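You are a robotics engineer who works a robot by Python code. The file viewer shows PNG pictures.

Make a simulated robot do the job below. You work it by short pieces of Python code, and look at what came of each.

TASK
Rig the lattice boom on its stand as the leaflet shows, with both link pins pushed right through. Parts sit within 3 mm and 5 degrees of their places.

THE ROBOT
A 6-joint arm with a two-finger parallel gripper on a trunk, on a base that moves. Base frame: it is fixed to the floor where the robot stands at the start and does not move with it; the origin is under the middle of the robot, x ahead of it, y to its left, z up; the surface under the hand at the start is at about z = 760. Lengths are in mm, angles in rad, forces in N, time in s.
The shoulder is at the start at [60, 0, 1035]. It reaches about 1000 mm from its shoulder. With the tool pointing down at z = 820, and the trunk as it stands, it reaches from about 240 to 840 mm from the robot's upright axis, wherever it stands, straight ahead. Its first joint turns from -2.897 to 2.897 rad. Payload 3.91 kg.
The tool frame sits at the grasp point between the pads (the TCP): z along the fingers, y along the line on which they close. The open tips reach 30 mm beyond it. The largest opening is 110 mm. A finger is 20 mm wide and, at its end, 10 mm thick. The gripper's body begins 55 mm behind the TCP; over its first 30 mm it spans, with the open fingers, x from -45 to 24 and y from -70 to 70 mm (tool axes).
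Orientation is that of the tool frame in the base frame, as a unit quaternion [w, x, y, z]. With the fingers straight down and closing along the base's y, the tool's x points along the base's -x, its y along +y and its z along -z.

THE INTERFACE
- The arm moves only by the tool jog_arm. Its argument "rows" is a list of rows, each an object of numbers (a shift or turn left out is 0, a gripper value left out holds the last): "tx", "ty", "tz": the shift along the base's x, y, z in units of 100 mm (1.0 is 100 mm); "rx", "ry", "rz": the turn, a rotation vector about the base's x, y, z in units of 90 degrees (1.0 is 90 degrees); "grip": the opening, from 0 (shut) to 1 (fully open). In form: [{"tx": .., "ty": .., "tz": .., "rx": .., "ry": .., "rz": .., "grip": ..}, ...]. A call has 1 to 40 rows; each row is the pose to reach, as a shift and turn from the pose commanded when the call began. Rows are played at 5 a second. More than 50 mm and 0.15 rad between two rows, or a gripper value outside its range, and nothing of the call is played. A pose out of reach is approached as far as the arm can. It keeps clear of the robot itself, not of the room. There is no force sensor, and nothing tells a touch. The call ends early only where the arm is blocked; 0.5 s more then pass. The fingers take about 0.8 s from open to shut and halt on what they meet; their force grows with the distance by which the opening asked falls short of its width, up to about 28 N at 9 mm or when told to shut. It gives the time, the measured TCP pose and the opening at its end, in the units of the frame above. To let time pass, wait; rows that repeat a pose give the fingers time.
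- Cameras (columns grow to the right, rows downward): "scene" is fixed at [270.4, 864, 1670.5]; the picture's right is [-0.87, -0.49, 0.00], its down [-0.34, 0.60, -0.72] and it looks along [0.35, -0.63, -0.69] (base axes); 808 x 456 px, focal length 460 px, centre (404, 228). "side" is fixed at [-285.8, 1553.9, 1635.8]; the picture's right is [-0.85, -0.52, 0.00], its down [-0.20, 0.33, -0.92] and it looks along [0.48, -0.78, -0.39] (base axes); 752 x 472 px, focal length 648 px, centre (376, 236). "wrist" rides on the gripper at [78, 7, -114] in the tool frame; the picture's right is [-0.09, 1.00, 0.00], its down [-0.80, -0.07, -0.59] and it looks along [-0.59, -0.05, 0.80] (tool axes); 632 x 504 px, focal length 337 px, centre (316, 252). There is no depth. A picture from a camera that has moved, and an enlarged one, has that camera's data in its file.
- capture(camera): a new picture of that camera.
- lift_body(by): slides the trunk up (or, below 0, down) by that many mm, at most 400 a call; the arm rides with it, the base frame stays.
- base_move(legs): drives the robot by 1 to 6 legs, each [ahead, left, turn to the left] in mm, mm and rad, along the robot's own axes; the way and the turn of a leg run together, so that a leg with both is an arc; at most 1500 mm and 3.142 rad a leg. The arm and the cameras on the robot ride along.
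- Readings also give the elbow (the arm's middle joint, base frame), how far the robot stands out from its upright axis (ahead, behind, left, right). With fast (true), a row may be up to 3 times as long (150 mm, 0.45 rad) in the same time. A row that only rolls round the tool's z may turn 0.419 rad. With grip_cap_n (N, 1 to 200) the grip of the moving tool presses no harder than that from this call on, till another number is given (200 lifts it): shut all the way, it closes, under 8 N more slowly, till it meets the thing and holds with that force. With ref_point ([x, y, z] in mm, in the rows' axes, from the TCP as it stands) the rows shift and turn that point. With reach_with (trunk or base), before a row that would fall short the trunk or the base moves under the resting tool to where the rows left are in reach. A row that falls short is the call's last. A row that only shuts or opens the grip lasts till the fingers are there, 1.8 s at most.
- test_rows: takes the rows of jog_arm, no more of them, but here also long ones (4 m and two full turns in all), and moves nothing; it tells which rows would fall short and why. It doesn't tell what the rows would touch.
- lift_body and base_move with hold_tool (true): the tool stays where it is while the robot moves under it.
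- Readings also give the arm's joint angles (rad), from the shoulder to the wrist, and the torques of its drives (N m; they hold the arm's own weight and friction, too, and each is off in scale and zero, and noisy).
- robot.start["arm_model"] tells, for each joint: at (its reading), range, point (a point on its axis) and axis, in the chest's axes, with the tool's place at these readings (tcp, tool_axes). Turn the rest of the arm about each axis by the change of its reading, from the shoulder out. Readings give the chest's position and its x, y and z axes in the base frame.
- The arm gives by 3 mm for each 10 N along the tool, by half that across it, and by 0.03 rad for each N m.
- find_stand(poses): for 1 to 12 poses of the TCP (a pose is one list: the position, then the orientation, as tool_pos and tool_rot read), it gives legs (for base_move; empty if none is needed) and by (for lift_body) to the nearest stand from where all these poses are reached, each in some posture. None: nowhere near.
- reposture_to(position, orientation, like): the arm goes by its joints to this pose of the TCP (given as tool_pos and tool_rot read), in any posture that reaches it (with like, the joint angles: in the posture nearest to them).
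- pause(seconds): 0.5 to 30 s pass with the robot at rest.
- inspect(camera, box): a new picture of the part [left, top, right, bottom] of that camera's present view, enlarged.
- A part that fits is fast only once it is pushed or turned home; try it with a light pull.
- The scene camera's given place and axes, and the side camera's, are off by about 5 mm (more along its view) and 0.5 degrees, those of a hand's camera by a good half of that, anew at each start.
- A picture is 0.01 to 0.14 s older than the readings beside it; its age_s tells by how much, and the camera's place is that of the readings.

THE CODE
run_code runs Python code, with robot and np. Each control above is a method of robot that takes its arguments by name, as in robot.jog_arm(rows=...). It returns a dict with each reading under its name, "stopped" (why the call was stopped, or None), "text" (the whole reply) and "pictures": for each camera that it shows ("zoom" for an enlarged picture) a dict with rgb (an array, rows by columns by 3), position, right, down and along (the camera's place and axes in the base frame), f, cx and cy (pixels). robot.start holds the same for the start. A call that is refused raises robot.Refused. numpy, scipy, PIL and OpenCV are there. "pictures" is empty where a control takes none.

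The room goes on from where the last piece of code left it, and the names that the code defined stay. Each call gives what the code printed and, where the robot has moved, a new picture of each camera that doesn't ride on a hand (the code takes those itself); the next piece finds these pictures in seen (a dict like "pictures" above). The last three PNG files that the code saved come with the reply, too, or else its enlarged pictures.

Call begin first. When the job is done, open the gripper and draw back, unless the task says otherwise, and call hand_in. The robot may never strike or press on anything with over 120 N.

Request:
begin()

```text
The code runs in /workdir/runs/start0.
t: 0.0
tool_pos: [279.6, -339.4, 1105.6]
tool_rot: [0.0, 0.0, 1.0, 0.0]
gripper_width: 110.0
joint angles: [0.834, 0.271, 0.0, 1.592, 0.0, 1.279, -0.834]
joint torques: [0.95, -13.0, -1.21, -7.94, -0.7, -0.02, 0.0]
elbow: [105.6, -50.7, 1462.7]
trunk travel left (down, up): [-450.0, 90.0]
robot x, y, heading: [-0.6, 0.8, 0.004]
stands out: [380.0, 280.0, 280.0, 409.0]
chest position: [-0.4, -0.9, 1034.0]
chest axes: [[1.0, 0.0, -0.0002], [0.0, 1.0, 0.0009], [0.0002, -0.0009, 1.0]]
at 0 s; pictures: scene, side
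```

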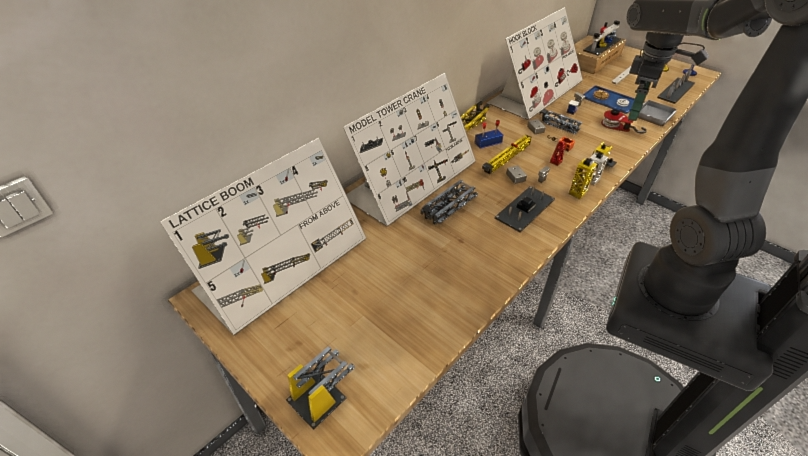

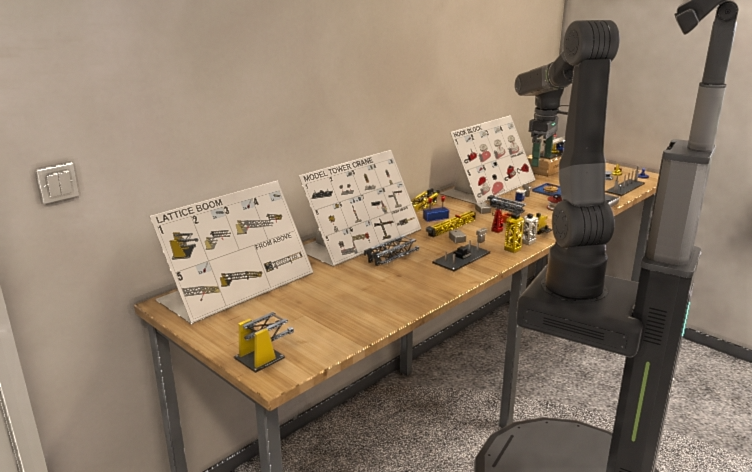

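```python
from PIL import Image
print(robot.start.keys())
print(robot.start['arm_model'])
def save(p,name):
    Image.fromarray(np.asarray(p['rgb']).astype(np.uint8)).save(name)
r=robot.inspect(camera='scene',box=[150,130,380,340]); save(r['pictures']['zoom'],'a.png'); print(r['text'])
r=robot.inspect(camera='scene',box=[400,80,660,240]); save(r['pictures']['zoom'],'b.png')
r=robot.inspect(camera='scene',box=[260,330,380,440]); save(r['pictures']['zoom'],'c.png')
```

```text
dict_keys(['stopped', 'text', 't', 'tool_pos', 'tool_rot', 'gripper_width', 'joint angles', 'joint torques', 'elbow', 'trunk travel left (down, up)', 'robot x, y, heading', 'stands out', 'chest position', 'chest axes', 'pictures', 'arm_model'])
{'at': [0.83374, 0.27088, 0.0, 1.59174, 0.0, 1.27898, -0.83374], 'range': [[-2.86234, 2.86234], [-1.46608, 2.05949], [0.0, 0.0], [0.03491, 2.6529], [-2.86234, 2.86234], [-2.00713, 2.00713], [-3.00197, 3.00197]], 'point': [[59.9, 0.7, -179.9], [59.8, 0.9, 0.1], [83.0, -24.6, 124.5], [104.7, -48.2, 427.9], [169.2, -119.4, 346.9], [278.6, -336.8, 276.7], [278.6, -336.8, 206.7]], 'axis': [[0.0002, -0.0009, -1.0], [0.7404, 0.6721, -0.0005], [0.0, 0.0, 0.0], [0.7404, 0.6721, -0.0005], [0.6438, -0.7094, -0.287], [0.7404, 0.6721, -0.0005], [0.0001, -0.0009, -1.0]], 'slides': [False, False, False, False, False, False, False], 'tcp': [278.6, -337.0, 71.7], 'tool_axes': [[-1.0, -0.0001, -0.0001], [-0.0001, 1.0, -0.0009], [0.0001, -0.0009, -1.0]]}
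2.17 times; it has an f, cx and cy of its own
at 0 s; pictures: a.png, b.png, c.png
```

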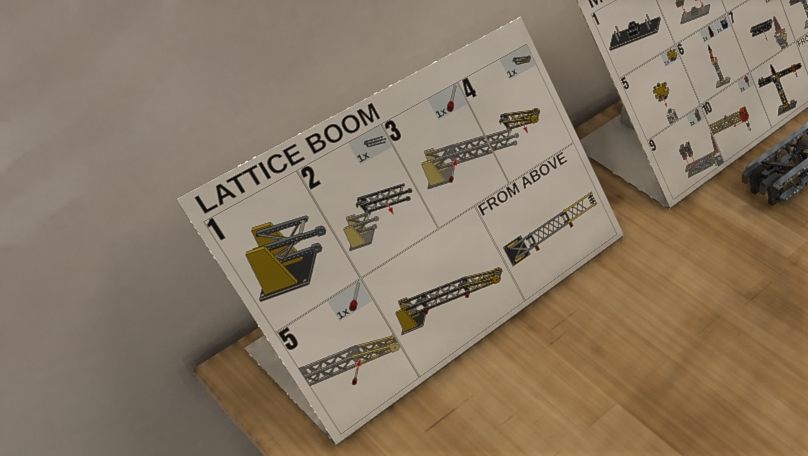

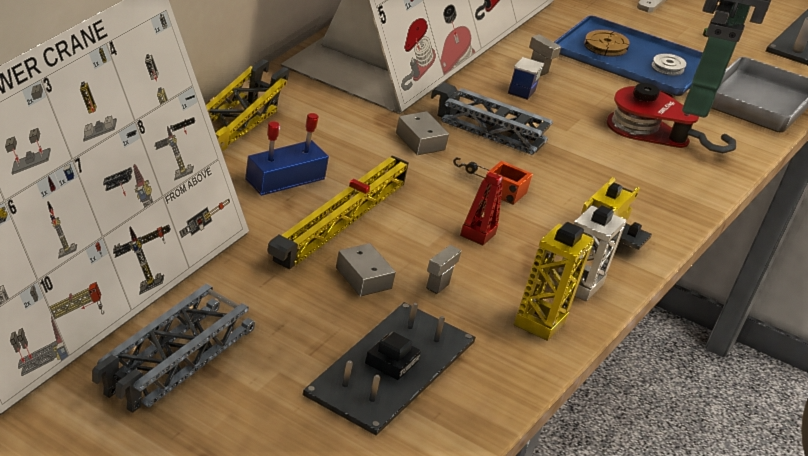

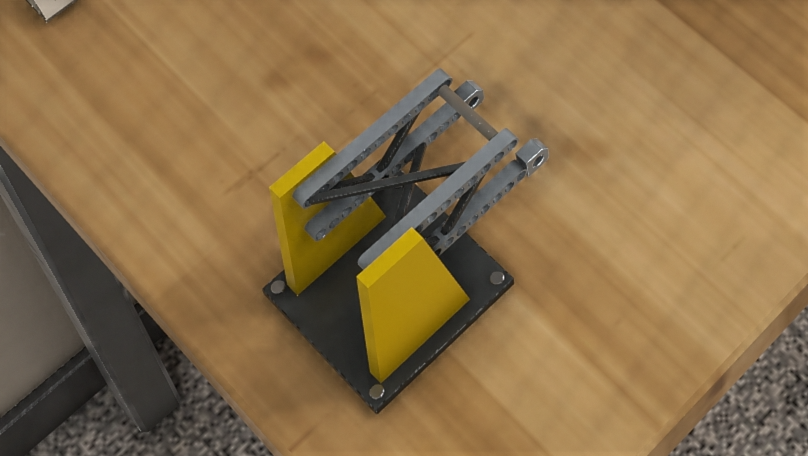

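```python
r=robot.inspect(camera='scene',box=[160,175,290,265]); save(r['pictures']['zoom'],'a.png')
r=robot.inspect(camera='scene',box=[230,140,350,225]); save(r['pictures']['zoom'],'b.png')
r=robot.inspect(camera='scene',box=[195,205,375,330]); save(r['pictures']['zoom'],'c.png')
```

```text
at 0 s; pictures: a.png, b.png, c.png
```

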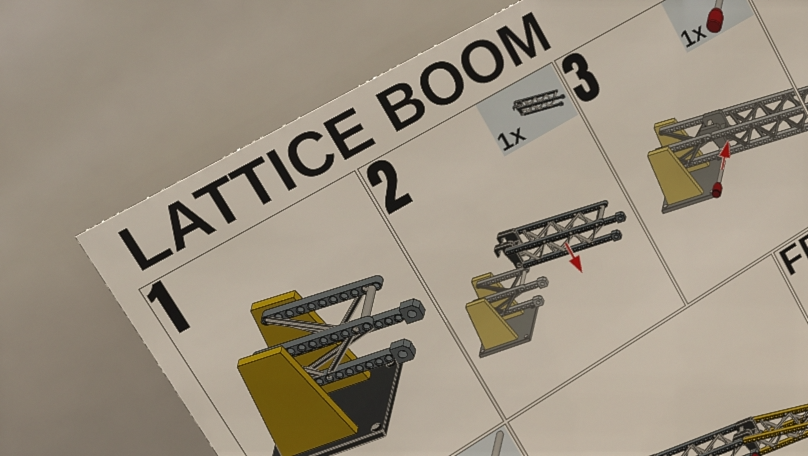

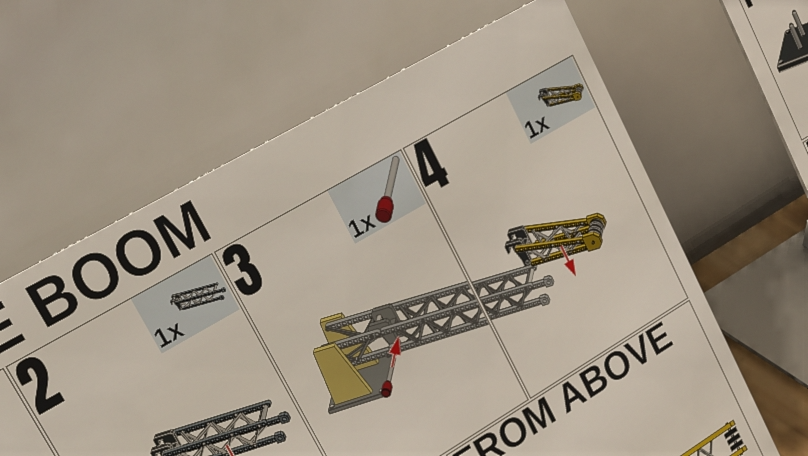

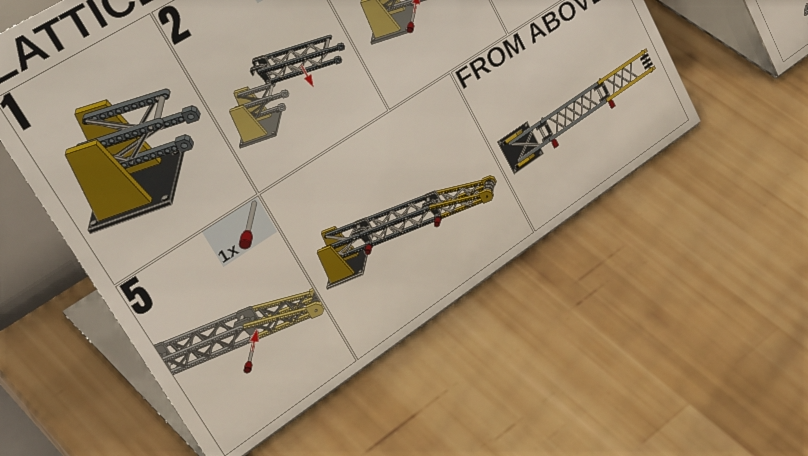

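```python
from scipy.spatial.transform import Rotation as Rot
np.set_printoptions(precision=2,suppress=True,linewidth=150)
def ray(p,u,v):
    d=np.array(p['along'])+np.array(p['right'])*(u-p['cx'])/p['f']+np.array(p['down'])*(v-p['cy'])/p['f']
    return np.array(p['position'],float),d/np.linalg.norm(d)
def onz(p,u,v,z):
    o,d=ray(p,u,v); return o+d*(z-o[2])/d[2]
def proj(p,X):
    d=np.array(X,float)-np.array(p['position']); 
    z=d@np.array(p['along']); return np.stack([p['cx']+p['f']*(d@np.array(p['right']))/z,p['cy']+p['f']*(d@np.array(p['down']))/z],-1)
def tri(obs):
    A=np.zeros((3,3));b=np.zeros(3)
    for p,u,v in obs:
        o,d=ray(p,u,v);M=np.eye(3)-np.outer(d,d);A+=M;b+=M@o
    X=np.linalg.solve(A,b)
    return X,[np.round(proj(p,X)-[u,v],1) for p,u,v in obs]
S=robot.start['pictures']['scene'];D=robot.start['pictures']['side']
print({k:v for k,v in S.items() if k!='rgb'})
for n,(u,v) in dict(standc1=(316,429),c2=(345,398),c3=(286,400),grey1=(447,210),grey2=(560,126),pins=(488,143),head=(474,120),tabBL=(169,299),tabFarR=(720,73),tabF=(365,456),tabF2=(570,238),leafL=(234,335),leafR=(365,238),l2L=(386,224),l2R=(474,162),l3L=(528,118),l3R=(583,79)).items():
    print(n,onz(S,u,v,760))
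print(tri([(S,169,299),(D,135,304)]))
print(tri([(S,162,218),(D,151,215)]),tri([(S,319,138),(D,277,181)]))
print(tri([(S,344,127),(D,299,168)]),tri([(S,444,73),(D,391,150)]))
print(tri([(S,504,36),(D,450,131)]),tri([(S,564,8),(D,511,115)]))
r=robot.capture(camera='wrist'); save(r['pictures']['wrist'],'a.png');print({k:v for k,v in r['pictures']['wrist'].items() if k!='rgb'})
r=robot.inspect(camera='side',box=[350,170,560,290]); save(r['pictures']['zoom'],'b.png')
r=robot.inspect(camera='side',box=[210,295,320,385]); save(r['pictures']['zoom'],'c.png')
```

```text
{'position': array([ 270.4,  864. , 1670.5]), 'right': array([-0.87, -0.49,  0.  ]), 'down': array([-0.34,  0.6 , -0.72]), 'along': array([ 0.35, -0.63, -0.69]), 'f': 460.1, 'cx': 404.0, 'cy': 228.0, 'age_s': 0.096}
standc1 [606.32 619.1  760.  ]
c2 [592.91 538.76 760.  ]
c3 [696.21 601.76 760.  ]
grey1 [661.31 -92.31 760.  ]
grey2 [ 498.09 -722.58  760.  ]
pins [ 688.76 -485.93  760.  ]
head [ 793.22 -605.46  760.  ]
tabBL [1115.43  541.17  760.  ]
tabFarR [    5.82 -1501.34   760.  ]
tabF [495.03 614.44 760.  ]
tabF2 [ 311.08 -154.23  760.  ]
leafL [901.61 539.07 760.  ]
leafR [810.16 126.41 760.  ]
l2L [788.36  48.8  760.  ]
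l2R [ 686.93 -356.15  760.  ]
l3L [ 619.97 -719.54  760.  ]
l3R [  517.01 -1147.96   760.  ]
(array([1133.19,  538.13,  746.02]), [array([-1.9, -0.2]), array([1.6, 0.5])])
(array([1070.62,  491.76, 1012.38]), [array([-1.6, -0.3]), array([1.2, 0.5])]) (array([ 967.02,   88.  , 1014.47]), [array([-2.8,  0.2]), array([2.4, 0. ])])
(array([ 884.96,   82.27, 1068.2 ]), [array([-2.3,  0.3]), array([ 1.9, -0.1])]) (array([ 833.17, -375.63, 1027.26]), [array([-2.2,  1.3]), array([ 1.9, -1. ])])
(array([ 765.04, -712.09, 1036.99]), [array([-2.1,  2. ]), array([ 1.8, -1.6])]) (array([  650.64, -1058.74,  1048.19]), [array([-1.6,  1.8]), array([ 1.2, -1.5])])
{'position': array([ 201. , -332.6, 1218.5]), 'right': array([0.09, 1.  , 0.  ]), 'down': array([ 0.8 , -0.07,  0.59]), 'along': array([ 0.59, -0.05, -0.8 ]), 'f': 337.2, 'cx': 316.0, 'cy': 252.0, 'age_s': 0.087}
at 0 s; pictures: a.png, b.png, c.png
```

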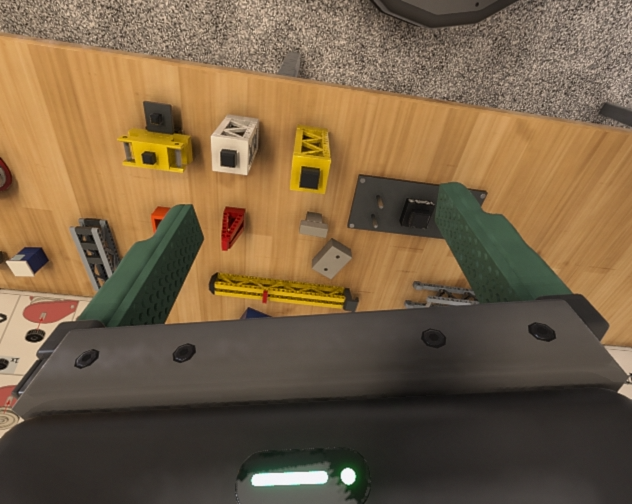

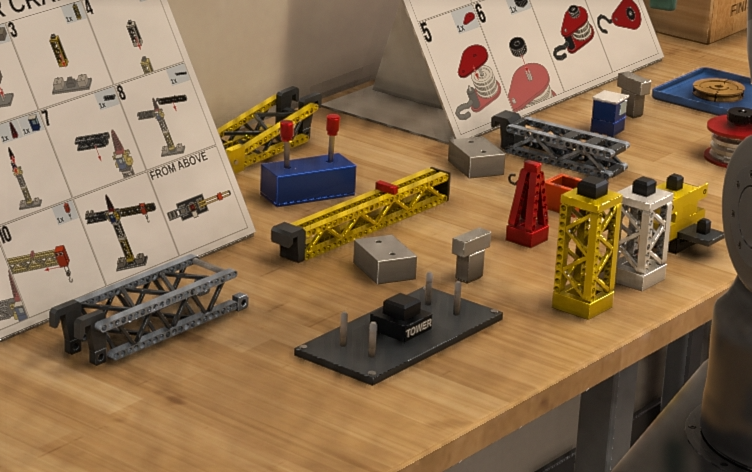

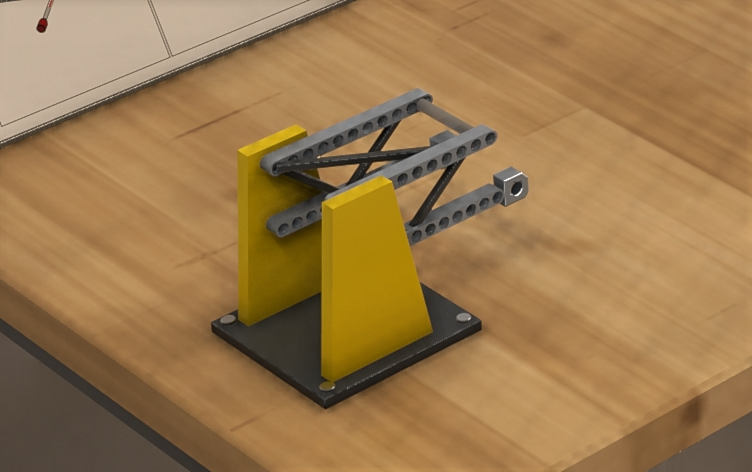

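```python
R0=np.diag([-1.,1,-1])
def q2R(q): return Rot.from_quat([q[1],q[2],q[3],q[0]]).as_matrix()
def R2q(R):
    x,y,z,w=Rot.from_matrix(R).as_quat(); return [w,x,y,z]
def Rz(a): return Rot.from_euler('z',a,degrees=True).as_matrix()
def Ry(a): return Rot.from_euler('y',a,degrees=True).as_matrix()
def Rx(a): return Rot.from_euler('x',a,degrees=True).as_matrix()
def TR(yaw,pitch=0,roll=0):
    # pitch>0: fingers swing forward (to horizontal at 90)
    return Rz(yaw)@Rx(roll)@Ry(-pitch)@R0
class St: pass
st=St(); st.p=np.array([279.6,-339.4,1105.6]); st.R=R0.copy(); st.g=1.0; st.last=robot.start
def sync(r):
    st.p=np.array(r['tool_pos'],float); st.R=q2R(r['tool_rot']); st.last=r
def mkrows(way,step=40,astep=0.12,grip=None):
    rows=[];p0=st.p;Ra=st.R
    for p,R in way:
        p=np.array(p,float)
        rv=Rot.from_matrix(R@Ra.T).as_rotvec()
        n=max(1,int(np.ceil(max(np.linalg.norm(p-p0)/step,np.linalg.norm(rv)/astep))))
        for i in range(1,n+1):
            pi=p0+(p-p0)*i/n; Ri=Rot.from_rotvec(rv*i/n).as_matrix()@Ra
            rows.append((pi,Ri))
        p0=p;Ra=R
    return rows
def torows(ps,grip=None):
    out=[]
    for pi,Ri in ps:
        d=(pi-st.p)/100; r=Rot.from_matrix(Ri@st.R.T).as_rotvec()/(np.pi/2)
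        o=dict(tx=float(d[0]),ty=float(d[1]),tz=float(d[2]),rx=float(r[0]),ry=float(r[1]),rz=float(r[2]))
        if grip is not None:o['grip']=float(grip)
        out.append(o)
    return out
def rep(r):
    Rm=q2R(r['tool_rot'])
    print('t',r['t'],'pos',np.array(r['tool_pos']),'err',np.array(r['tool_pos'])-st.p,'rerr(deg)',np.degrees(Rot.from_matrix(Rm@st.R.T).as_rotvec()),'w',r['gripper_width'],'stop',r['stopped'])
def path(way,step=40,astep=0.12,grip=None,quiet=False,**kw):
    ps=mkrows(way,step,astep)
    while ps:
        ch=ps[:40];ps=ps[40:]
        r=robot.jog_arm(rows=torows(ch,grip),**kw)
        st.p,st.R=ch[-1][0].copy(),ch[-1][1].copy(); st.last=r
        if r['stopped']:
            rep(r);print(r['text']); sync(r); raise RuntimeError('stopped')
    if not quiet: rep(r)
    return r
def go(p=None,R=None,**kw):
    return path([(st.p if p is None else p, st.R if R is None else R)],**kw)
def test(way):
    ps=mkrows(way,400,0.7)
    print(robot.test_rows(rows=torows(ps))['text'])
def grip(w,**kw):
    r=robot.jog_arm(rows=[dict(grip=float(w/110))]*2,**kw); st.last=r; rep(r); return r
pics={}
def cap(name,cam='wrist',fn=None):
    p=robot.capture(camera=cam)['pictures'][cam]; pics[name]=p; save(p,fn or name+'.png'); return p
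def zoom(name,cam,box):
    p=robot.inspect(camera=cam,box=[int(round(b)) for b in box])['pictures']['zoom']; pics[name]=p; save(p,name+'.png'); return p
r=go([520,-70,1020],TR(-13,-10))
print(r['text'])
cap('g1')
```

```text
t 3.1 pos [ 518.9  -70.  1022.3] err [-1.1  0.   2.3] rerr(deg) [-0.09 -0.06  0.21] w 110.0 stop None
t: 3.1
tool_pos: [518.9, -70.0, 1022.3]
tool_rot: [-0.086, 0.111, 0.99, 0.009]
gripper_width: 110.0
joint angles: [0.024, 0.569, 0.0, 1.436, 0.033, 1.304, 0.19]
joint torques: [1.22, -18.53, -0.94, -7.03, -0.66, 0.2, -0.06]
elbow: [251.5, -3.5, 1421.8]
joints allow a turn about the tool's z of: [2.793, -3.142]
trunk travel left (down, up): [-450.0, 90.0]
robot x, y, heading: [-0.6, 0.8, 0.004]
stands out: [600.0, 280.0, 280.0, 280.0]
chest position: [0.7, -0.1, 1034.9]
chest axes: [[1.0, 0.0, -0.0011], [0.0, 1.0, 0.0001], [0.0011, -0.0001, 1.0]]
at 3 s; pictures: scene, side, g1.png
```

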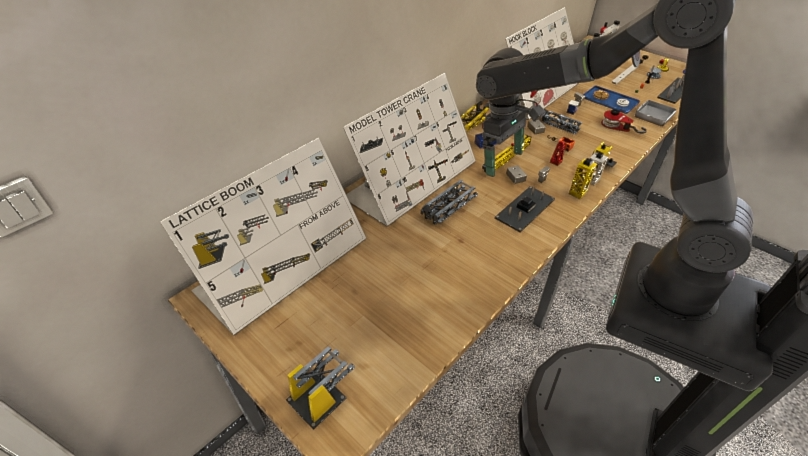

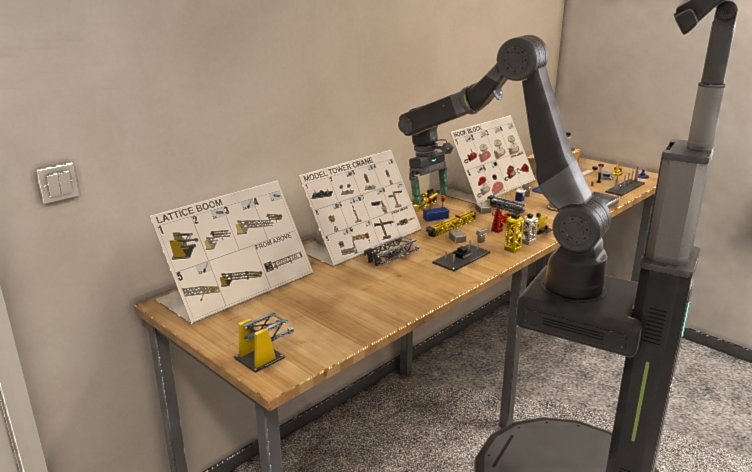

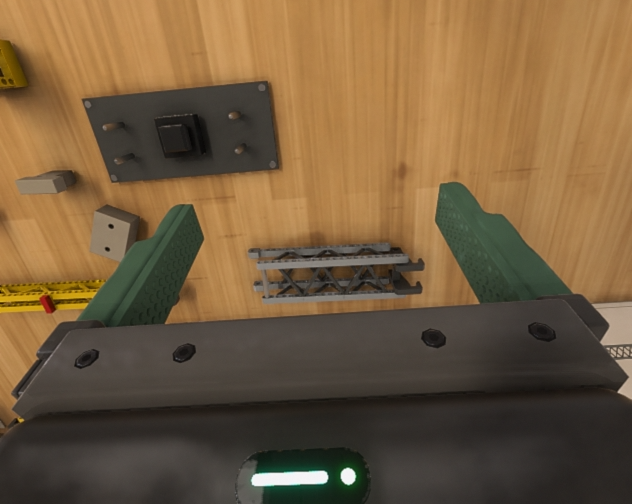

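```python
zoom('g1z','wrist',[235,200,435,340])
go([570,-90,900],TR(-13,0))
cap('g2')
zoom('g2z','wrist',[130,100,500,330])
```

```text
t 4.4 pos [568.6 -88.5 897.5] err [-1.4  1.5 -2.5] rerr(deg) [0.25 0.2  0.14] w 110.0 stop None
at 4 s; pictures: scene, side, g1z.png, g2.png, g2z.png
```

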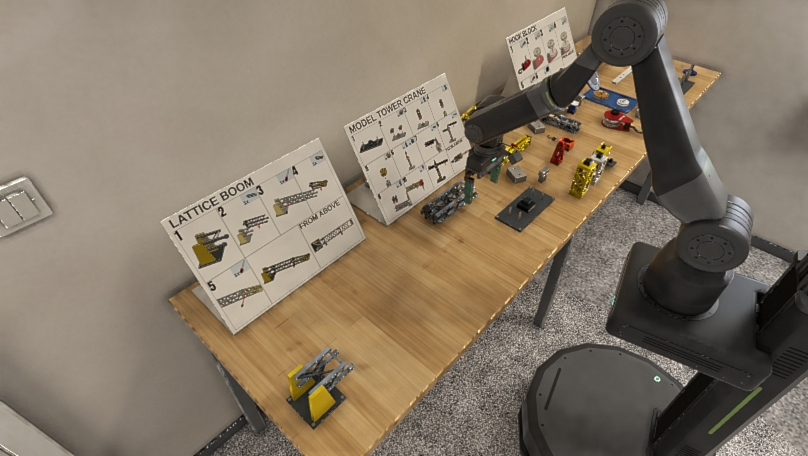

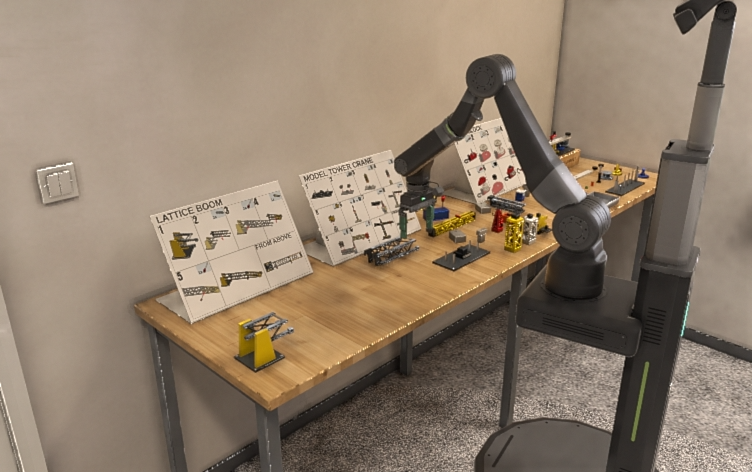

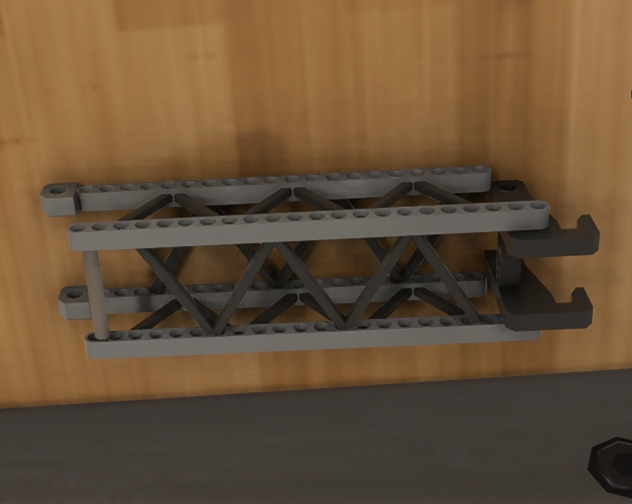

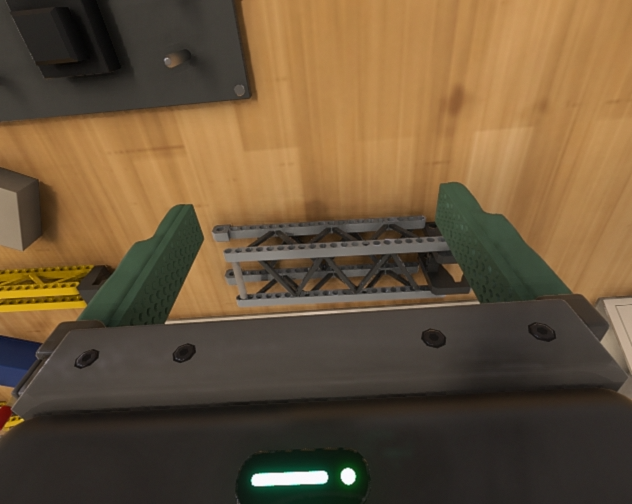

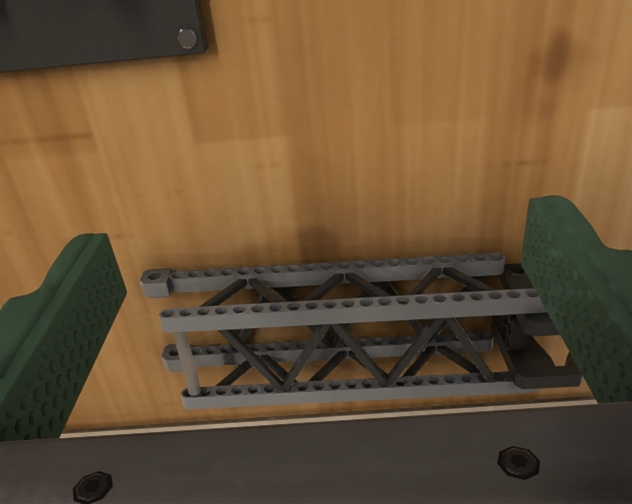

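```python
go([600,-90,960],TR(-13,0))
go([640,-130,940],TR(-103,0))
p=cap('g3')
print(st.last['joint angles'])
```

```text
t 5.3 pos [599.  -87.8 958.8] err [-1.   2.2 -1.2] rerr(deg) [-0.    0.    0.14] w 110.0 stop None
t 8.6 pos [ 639.5 -127.5  939.6] err [-0.5  2.5 -0.4] rerr(deg) [ 0.25  0.05 -0.24] w 110.0 stop None
[0.11, 0.853, 0.0, 1.192, 0.003, 1.093, 1.689]
at 9 s; pictures: scene, side, g3.png
```

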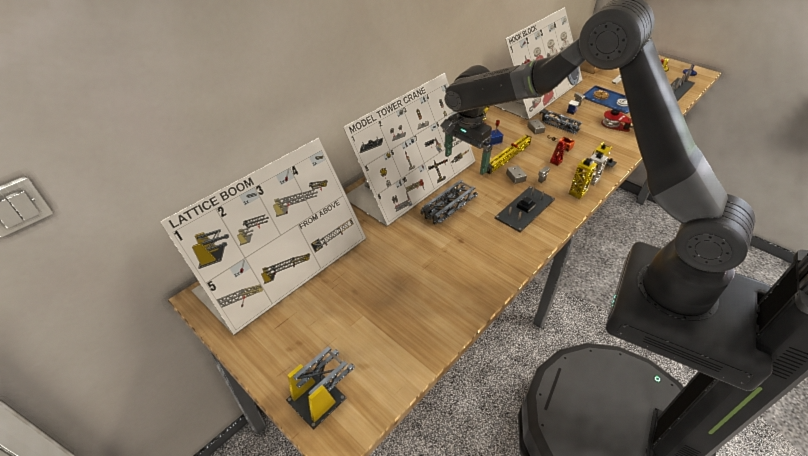

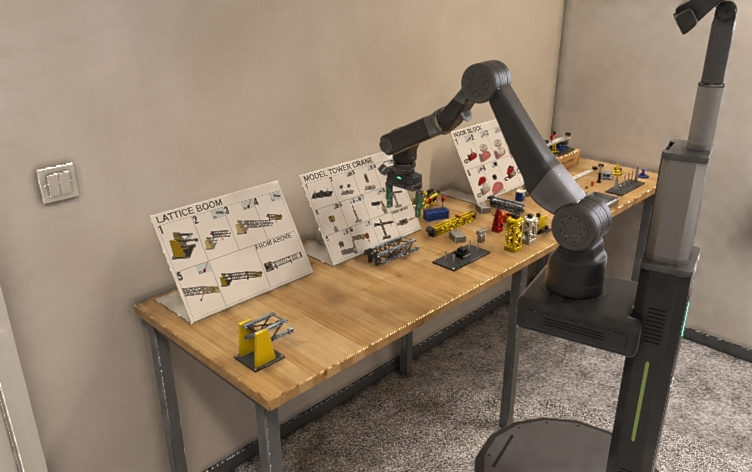

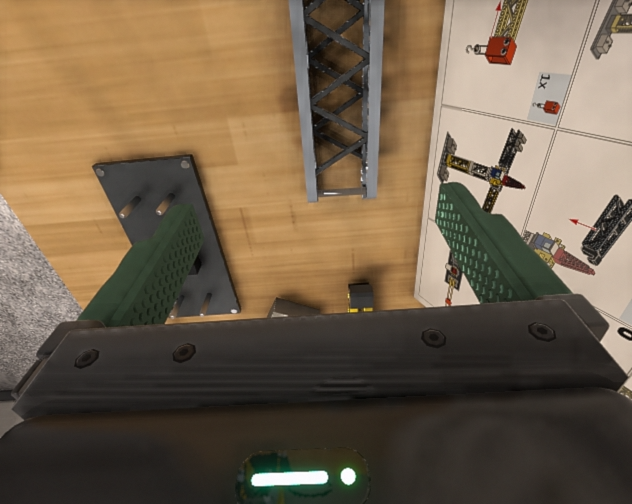

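```python
zoom('g3z','wrist',[260,90,420,220])
go([660,-40,920],TR(-103,0))
p=cap('g4')
zoom('g4z','wrist',[220,0,440,175])
```

```text
t 9.6 pos [661.4 -39.2 922.3] err [1.4 0.8 2.3] rerr(deg) [-0.07  0.09 -0.07] w 110.0 stop None
at 10 s; pictures: scene, side, g3z.png, g4.png, g4z.png
```

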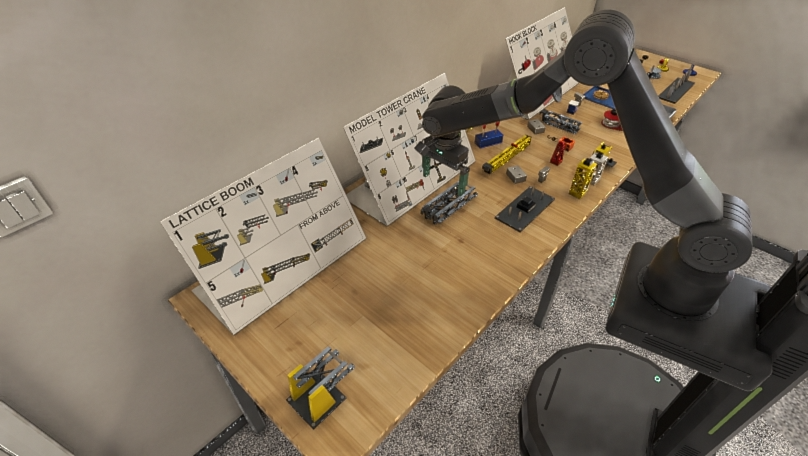

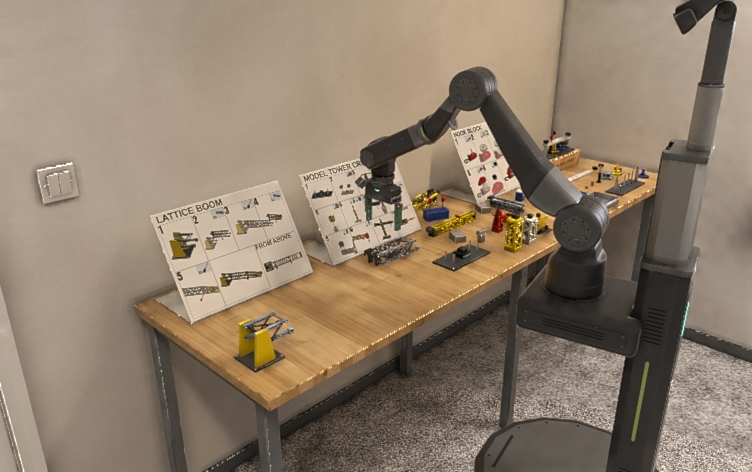

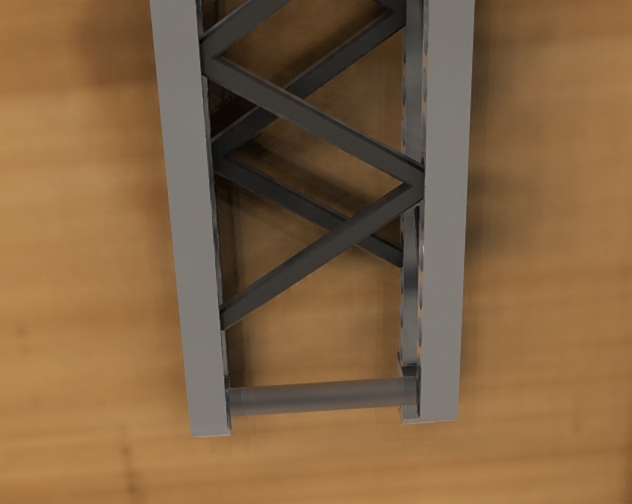

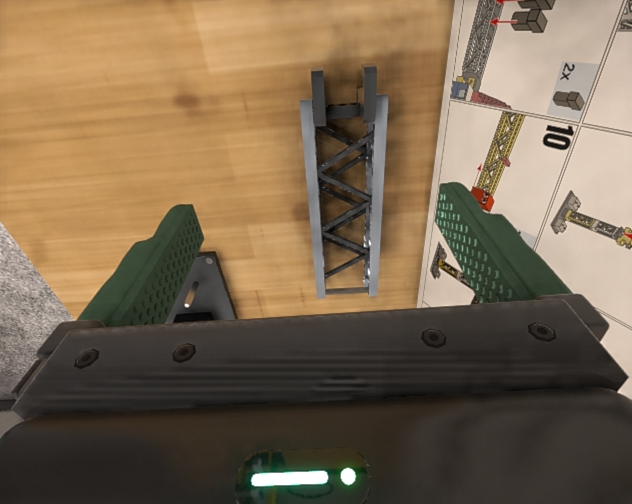

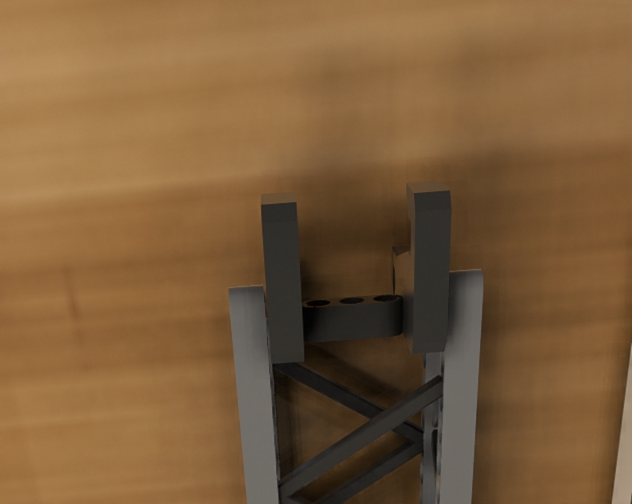

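```python
CAM=np.array([78,7,-114.])
def camgo(c,R,**kw): return go(np.array(c)-R@CAM,R,**kw)
go([600,-20,980],TR(-103,0))
go([590,0,960],TR(-13,0))
camgo([470,0,880],TR(-13,38))
cap('g5')
```

```text
t 10.6 pos [598.9 -18.7 981.3] err [-1.1  1.3  1.3] rerr(deg) [-0.   -0.   -0.07] w 110.0 stop None
t 13.7 pos [589.2   1.4 960.7] err [-0.8  1.4  0.7] rerr(deg) [-0.07  0.35  0.14] w 110.0 stop None
t 15.3 pos [592.9 -24.6 877.4] err [-3.8  11.84 39.21] rerr(deg) [ 2.69 11.86 -0.1 ] w 110.0 stop None
at 15 s; pictures: scene, side, g5.png
```

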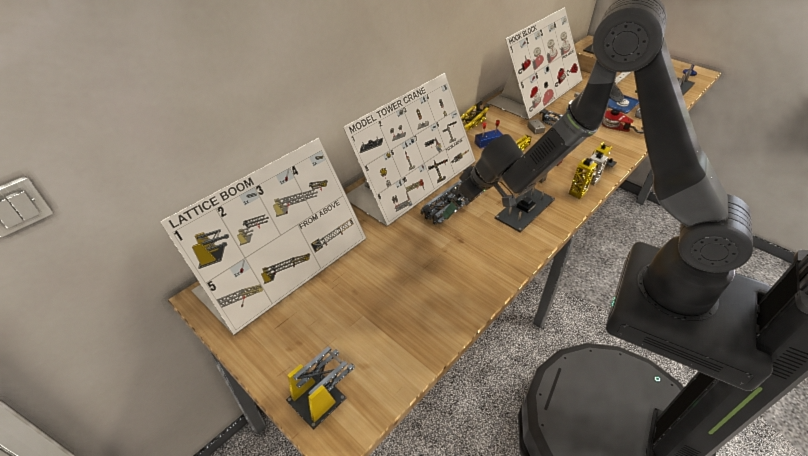

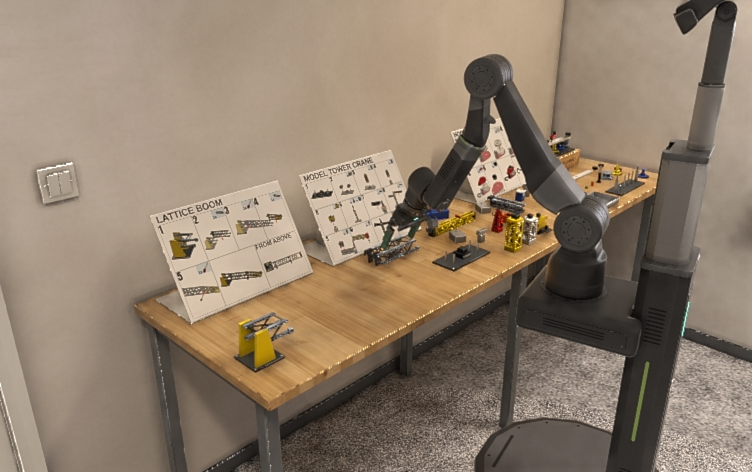

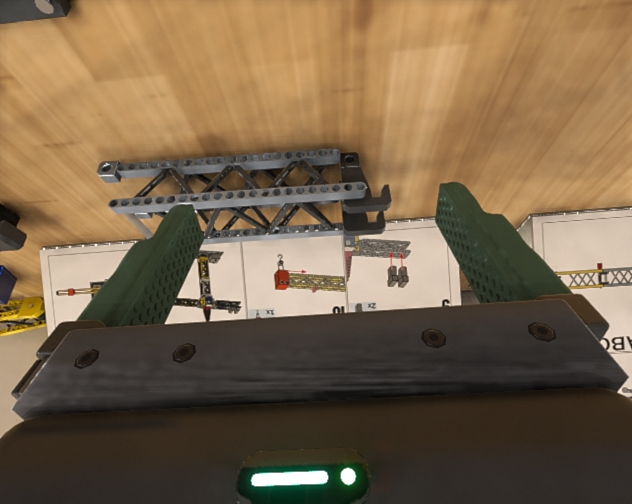

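```python
print(st.last['text'])
r=robot.pause(seconds=0.5); print(r['text'])
zoom('g5z','wrist',[300,130,420,250])
zoom('g5y','wrist',[80,130,200,250])
```

```text
t: 15.3
tool_pos: [592.9, -24.6, 877.4]
tool_rot: [0.222, 0.111, 0.968, -0.026]
gripper_width: 110.0
joint angles: [-0.051, 0.778, 0.0, 1.873, -1.145, 0.133, 1.396]
joint torques: [1.63, -21.02, -1.15, -4.37, -0.04, -0.21, -0.02]
elbow: [325.9, 11.9, 1376.8]
out of reach, approached as far as the arm can: row 5 (row 5: the arm can't take that pose from this posture; short by 20.0 mm and 0.105 rad)
joints allow a turn about the tool's z of: [1.745, -4.538]
trunk travel left (down, up): [-450.0, 90.0]
robot x, y, heading: [-0.6, 0.8, 0.004]
stands out: [628.0, 280.0, 280.0, 280.0]
chest position: [1.0, -1.2, 1034.9]
chest axes: [[1.0, 0.0001, -0.0012], [-0.0001, 1.0, 0.0001], [0.0012, -0.0001, 1.0]]
t: 15.8
tool_pos: [593.4, -24.7, 877.9]
tool_rot: [0.222, 0.111, 0.968, -0.025]
gripper_width: 110.0
joint angles: [-0.051, 0.778, 0.0, 1.873, -1.145, 0.131, 1.393]
joint torques: [1.1, -20.74, -0.95, -4.11, 0.04, -0.07, -0.1]
elbow: [327.7, 11.0, 1376.7]
trunk travel left (down, up): [-450.0, 90.0]
robot x, y, heading: [-0.6, 0.8, 0.004]
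stands out: [629.0, 280.0, 280.0, 280.0]
chest position: [1.0, -1.0, 1034.9]
chest axes: [[1.0, 0.0, -0.0012], [0.0, 1.0, 0.0], [0.0012, 0.0, 1.0]]
at 16 s; pictures: scene, side, g5z.png, g5y.png
```

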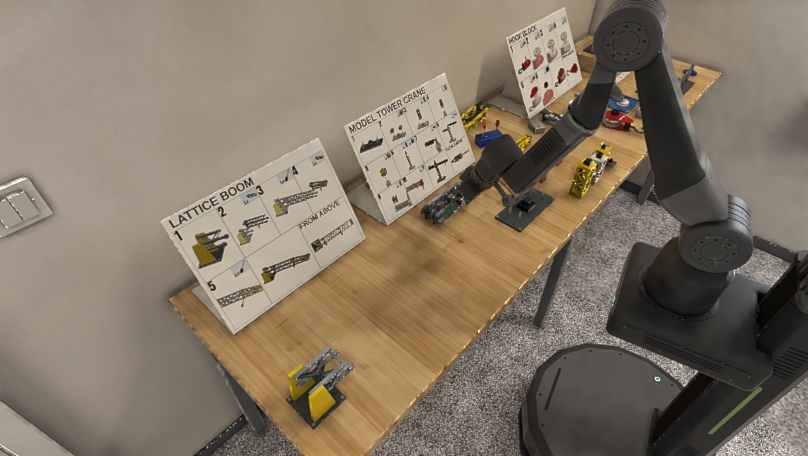

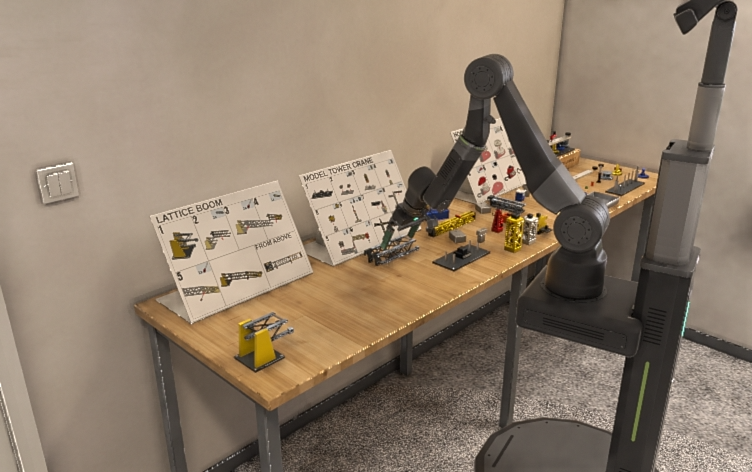

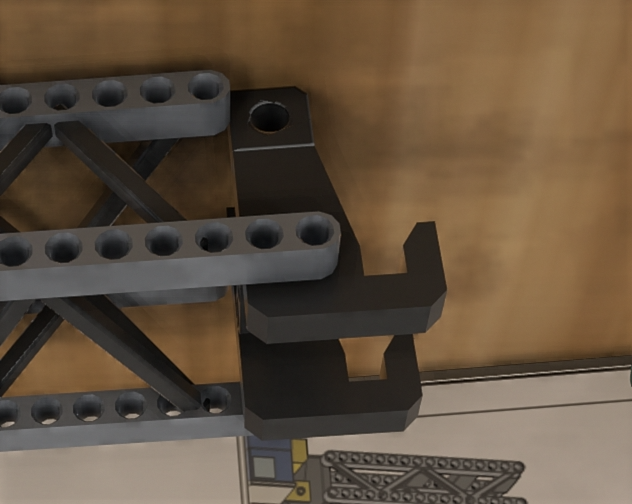

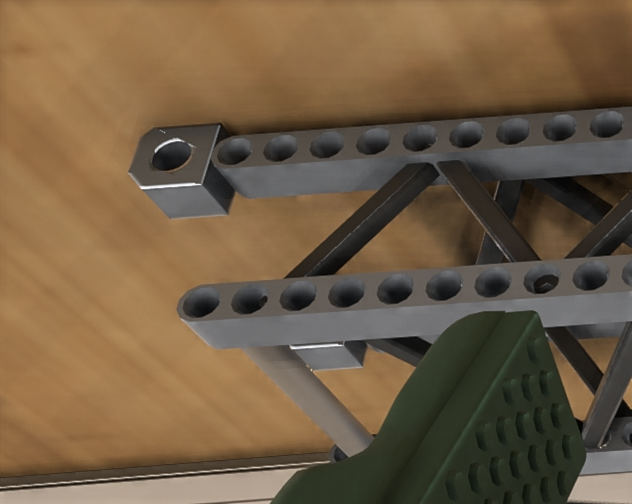

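```python
sync(r)
_path0=path
def path(way,step=40,astep=0.12,grip=None,quiet=False,check=True,**kw):
    ps=mkrows(way,step,astep)
    while ps:
        ch=ps[:40];ps=ps[40:]
        rows=torows(ch,grip)
        if check:
            tx=robot.test_rows(rows=rows)['text']
            if 'short' in tx and 'no row' not in tx.lower() and 'none' not in tx.lower():
                print(tx); raise RuntimeError('would fall short')
        r=robot.jog_arm(rows=rows,**kw)
        st.p,st.R=ch[-1][0].copy(),ch[-1][1].copy(); st.last=r
        if r['stopped'] or 'out of reach' in r['text']:
            rep(r);print(r['text']); sync(r); raise RuntimeError('stopped')
    if not quiet: rep(r)
    return r
print(robot.test_rows(rows=[dict(tz=0.3)]))
AM=robot.start['arm_model']
def fk(q,full=False):
    R=np.eye(3);t=np.zeros(3);pts=[]
    for i in range(7):
        a=np.array(AM['axis'][i]);c=np.array(AM['point'][i])
        pts.append(R@c+t)
        if not a.any(): continue
        Ri=Rot.from_rotvec(a/np.linalg.norm(a)*(q[i]-AM['at'][i])).as_matrix()
        t=R@(c-Ri@c)+t;R=R@Ri
    p=R@np.array(AM['tcp'])+t;Rt=R@np.array(AM['tool_axes']).T
    return (p,Rt,pts) if full else (p,Rt)
p_,R_=fk(r['joint angles']);print(p_+r['chest position'],R2q(R_))
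P=pics
print('hookeye',tri([(P['g5z'],269,117),(P['g1z'],508,186),(P['g2z'],514,270)]))
print('eye',tri([(P['g5y'],171,155),(P['g1z'],60,191),(P['g2z'],155,276)]))
print('top first',tri([(P['g5y'],201,300),(P['g1z'],76,229),(P['g2z'],168,314)]))
print('top last',tri([(P['g5z'],315,230),(P['g1z'],539,204)]))
print('hook top outer end',tri([(P['g5z'],427,311),(P['g4z'],262,222),(P['g1z'],594,236)]))
print('rod near',tri([(P['g3z'],231,402),(P['g4'],325.5,291.5),(P['g1z'],90,245)]))
print('rod far',tri([(P['g3z'],418,391),(P['g4'],369,289.5),(P['g1z'],102,336)]))
```

```text
{'stopped': None, 'text': 'every row is in reach', 'every row is in reach': '', 'pictures': {}}
[592.67 -24.59 878.81] [np.float64(0.2224454966866166), np.float64(0.1100908676840222), np.float64(0.9683751965427175), np.float64(-0.025445639651549664)]
hookeye (array([671.96, -17.84, 766.03]), [array([4.2, 3. ]), array([-1. ,  0.6]), array([-0.8, -1.4])])
eye (array([ 616.67, -187.73,  770.87]), [array([16.2, 10.7]), array([-3.1, -2.7]), array([-1.5, -2. ])])
top first (array([ 620.97, -176.41,  801.8 ]), [array([16.2,  9.4]), array([-1.7, -2.2]), array([-3. , -2.3])])
top last (array([664.39, -11.46, 798.91]), [array([3.6, 0.8]), array([-1.7, -0.3])])
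hook top outer end (array([672.89,   3.23, 814.18]), [array([0.7, 5.8]), array([ 2.3, -2.1]), array([-1.5, -3.4])])
rod near (array([ 627.49, -172.33,  806.01]), [array([-0.7, -4.2]), array([0.5, 0.8]), array([-0.7, -0.8])])
rod far (array([ 665.87, -182.51,  806.04]), [array([ 3.2, -3.6]), array([-0.,  1.]), array([ 0.1, -1.8])])
at 16 s; pictures: scene, side
```

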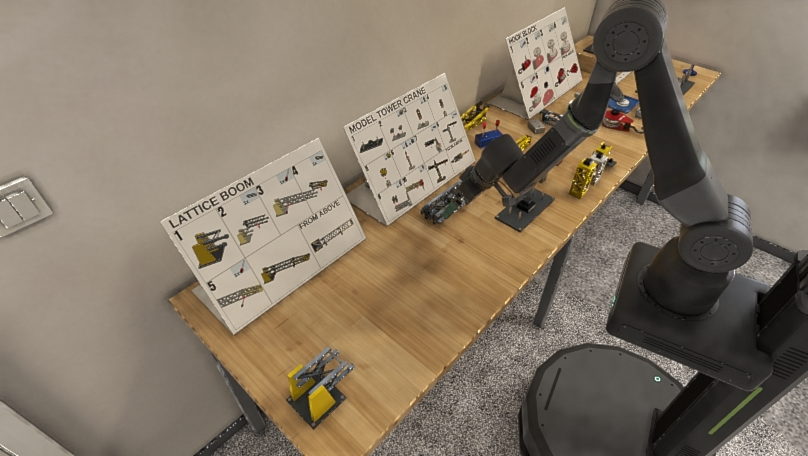

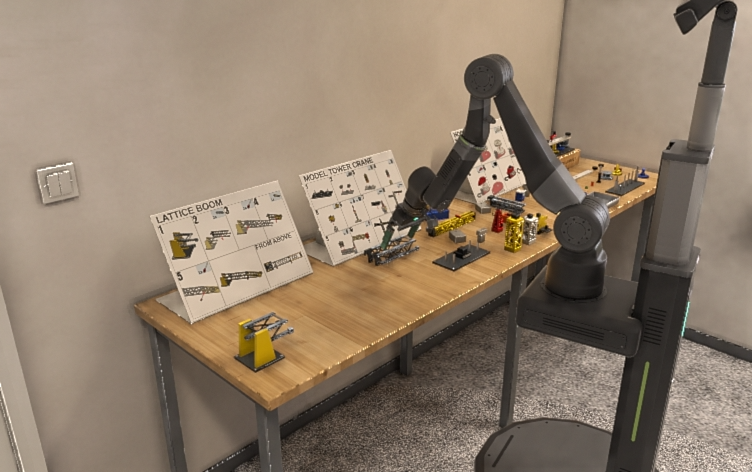

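```python
def path(way,step=40,astep=0.12,grip=None,quiet=False,check=True,**kw):
    ps=mkrows(way,step,astep)
    while ps:
        ch=ps[:40];ps=ps[40:]
        rows=torows(ch,grip)
        if check:
            tx=robot.test_rows(rows=rows)['text']
            if not tx.startswith('every row is in reach'):
                print(tx); raise RuntimeError('would fall short')
        r=robot.jog_arm(rows=rows,**kw)
        st.p,st.R=ch[-1][0].copy(),ch[-1][1].copy(); st.last=r
        if r['stopped'] or 'out of reach' in r['text']:
            rep(r);print(r['text']); sync(r); raise RuntimeError('stopped')
    if not quiet: rep(r)
    return r
go([585,-10,930],TR(-13,10),astep=0.05,step=15)
go([520,0,1050],TR(-13,0))
def base_to(x,y,h,**kw):
    bx,by,bh=st.last['robot x, y, heading']
    d=Rz(-np.degrees(bh))@np.array([x-bx,y-by,0])
    legs=[[float(d[0]),float(d[1]),0.0]] if np.hypot(*d[:2])>2 else []
    if abs(h-bh)>0.01: legs.append([0,0,float(h-bh)])
    r=robot.base_move(legs=legs,**kw); sync(r); print(r['text']); return r
base_to(30,240,-0.227)
```

```text
would fall short: row 1 (row 1: the arm can't take that pose from this posture; short by 7.0 mm and 0.035 rad; another posture of the arm reaches the last pose; with reach_with the robot looks for a place from which the rows are in reach)
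Traceback (most recent call last):
  File "code11", line 17, in <module>
    go([585,-10,930],TR(-13,10),astep=0.05,step=15)
    ~~^^^^^^^^^^^^^^^^^^^^^^^^^^^^^^^^^^^^^^^^^^^^^
  File "code4", line 49, in go
    return path([(st.p if p is None else p, st.R if R is None else R)],**kw)
  File "code11", line 10, in path
    print(tx); raise RuntimeError('would fall short')
               ^^^^^^^^^^^^^^^^^^^^^^^^^^^^^^^^^^^^^^
RuntimeError: would fall short
at 16 s; pictures: scene, side
```

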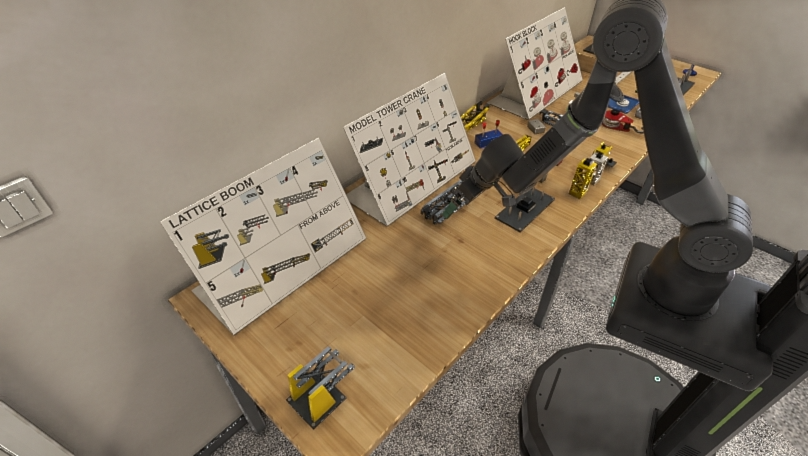

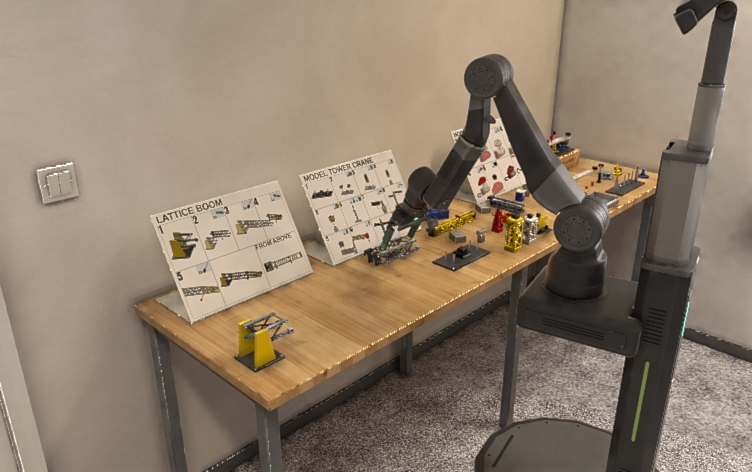

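```python
from scipy.optimize import least_squares
def chest():
    return np.array(st.last['chest position']),np.array(st.last['chest axes']).T
def fkw(q,C=None):
    c,A=C or chest(); p,R=fk(q); return c+A@p,A@R
IDX=[0,1,3,4,5,6]
def ik(p,R,q0,C=None):
    q0=np.array(q0,float)
    def f(x):
        q=q0.copy();q[IDX]=x;pp,RR=fkw(q,C)
        return np.r_[(pp-p)/200,Rot.from_matrix(RR@R.T).as_rotvec()]
    s=least_squares(f,q0[IDX]);q=q0.copy();q[IDX]=s.x
    return q,np.linalg.norm(s.fun)
def jway(q1,n):
    q0=np.array(st.last['joint angles']);p0,R0_=fkw(q0);dp=st.p-p0;dR=st.R@R0_.T
    out=[]
    for i in range(1,n+1):
        s=i/n;p,R=fkw(q0+(q1-q0)*s)
        out.append((p+dp*(1-s),Rot.from_rotvec(Rot.from_matrix(dR).as_rotvec()*(1-s)).as_matrix()@R))
    return out
q1,e=ik([560,0,980],TR(-13,0),[0,.6,0,1.5,0,1,0]);print(q1,e)
w=jway(q1,14)
for p,R in w: print(p,R[:,2])
print(robot.test_rows(rows=torows(mkrows(w)))['text'])
```

```text
[-0.13  0.63  0.    1.48  0.    1.03  0.36] 5.136920579229681e-16
[599.37 -36.48 887.86] [ 0.42 -0.15 -0.89]
[603.09 -46.72 897.33] [ 0.41 -0.19 -0.89]
[604.77 -55.19 906.19] [ 0.39 -0.22 -0.89]
[604.67 -61.68 914.39] [ 0.37 -0.25 -0.9 ]
[603.07 -66.01 921.89] [ 0.34 -0.27 -0.9 ]
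[600.22 -68.06 928.75] [ 0.3  -0.28 -0.91]
[596.4  -67.72 935.07] [ 0.27 -0.27 -0.92]
[591.87 -64.94 940.98] [ 0.23 -0.26 -0.94]
[586.84 -59.72 946.67] [ 0.19 -0.24 -0.95]
[581.52 -52.1  952.36] [ 0.15 -0.21 -0.97]
[576.07 -42.17 958.28] [ 0.11 -0.17 -0.98]
[570.62 -30.05 964.69] [ 0.07 -0.12 -0.99]
[565.25 -15.92 971.85] [ 0.04 -0.06 -1.  ]
[560.   0. 980.] [-0.  0. -1.]
every row is in reach
at 16 s; pictures: scene, side
```

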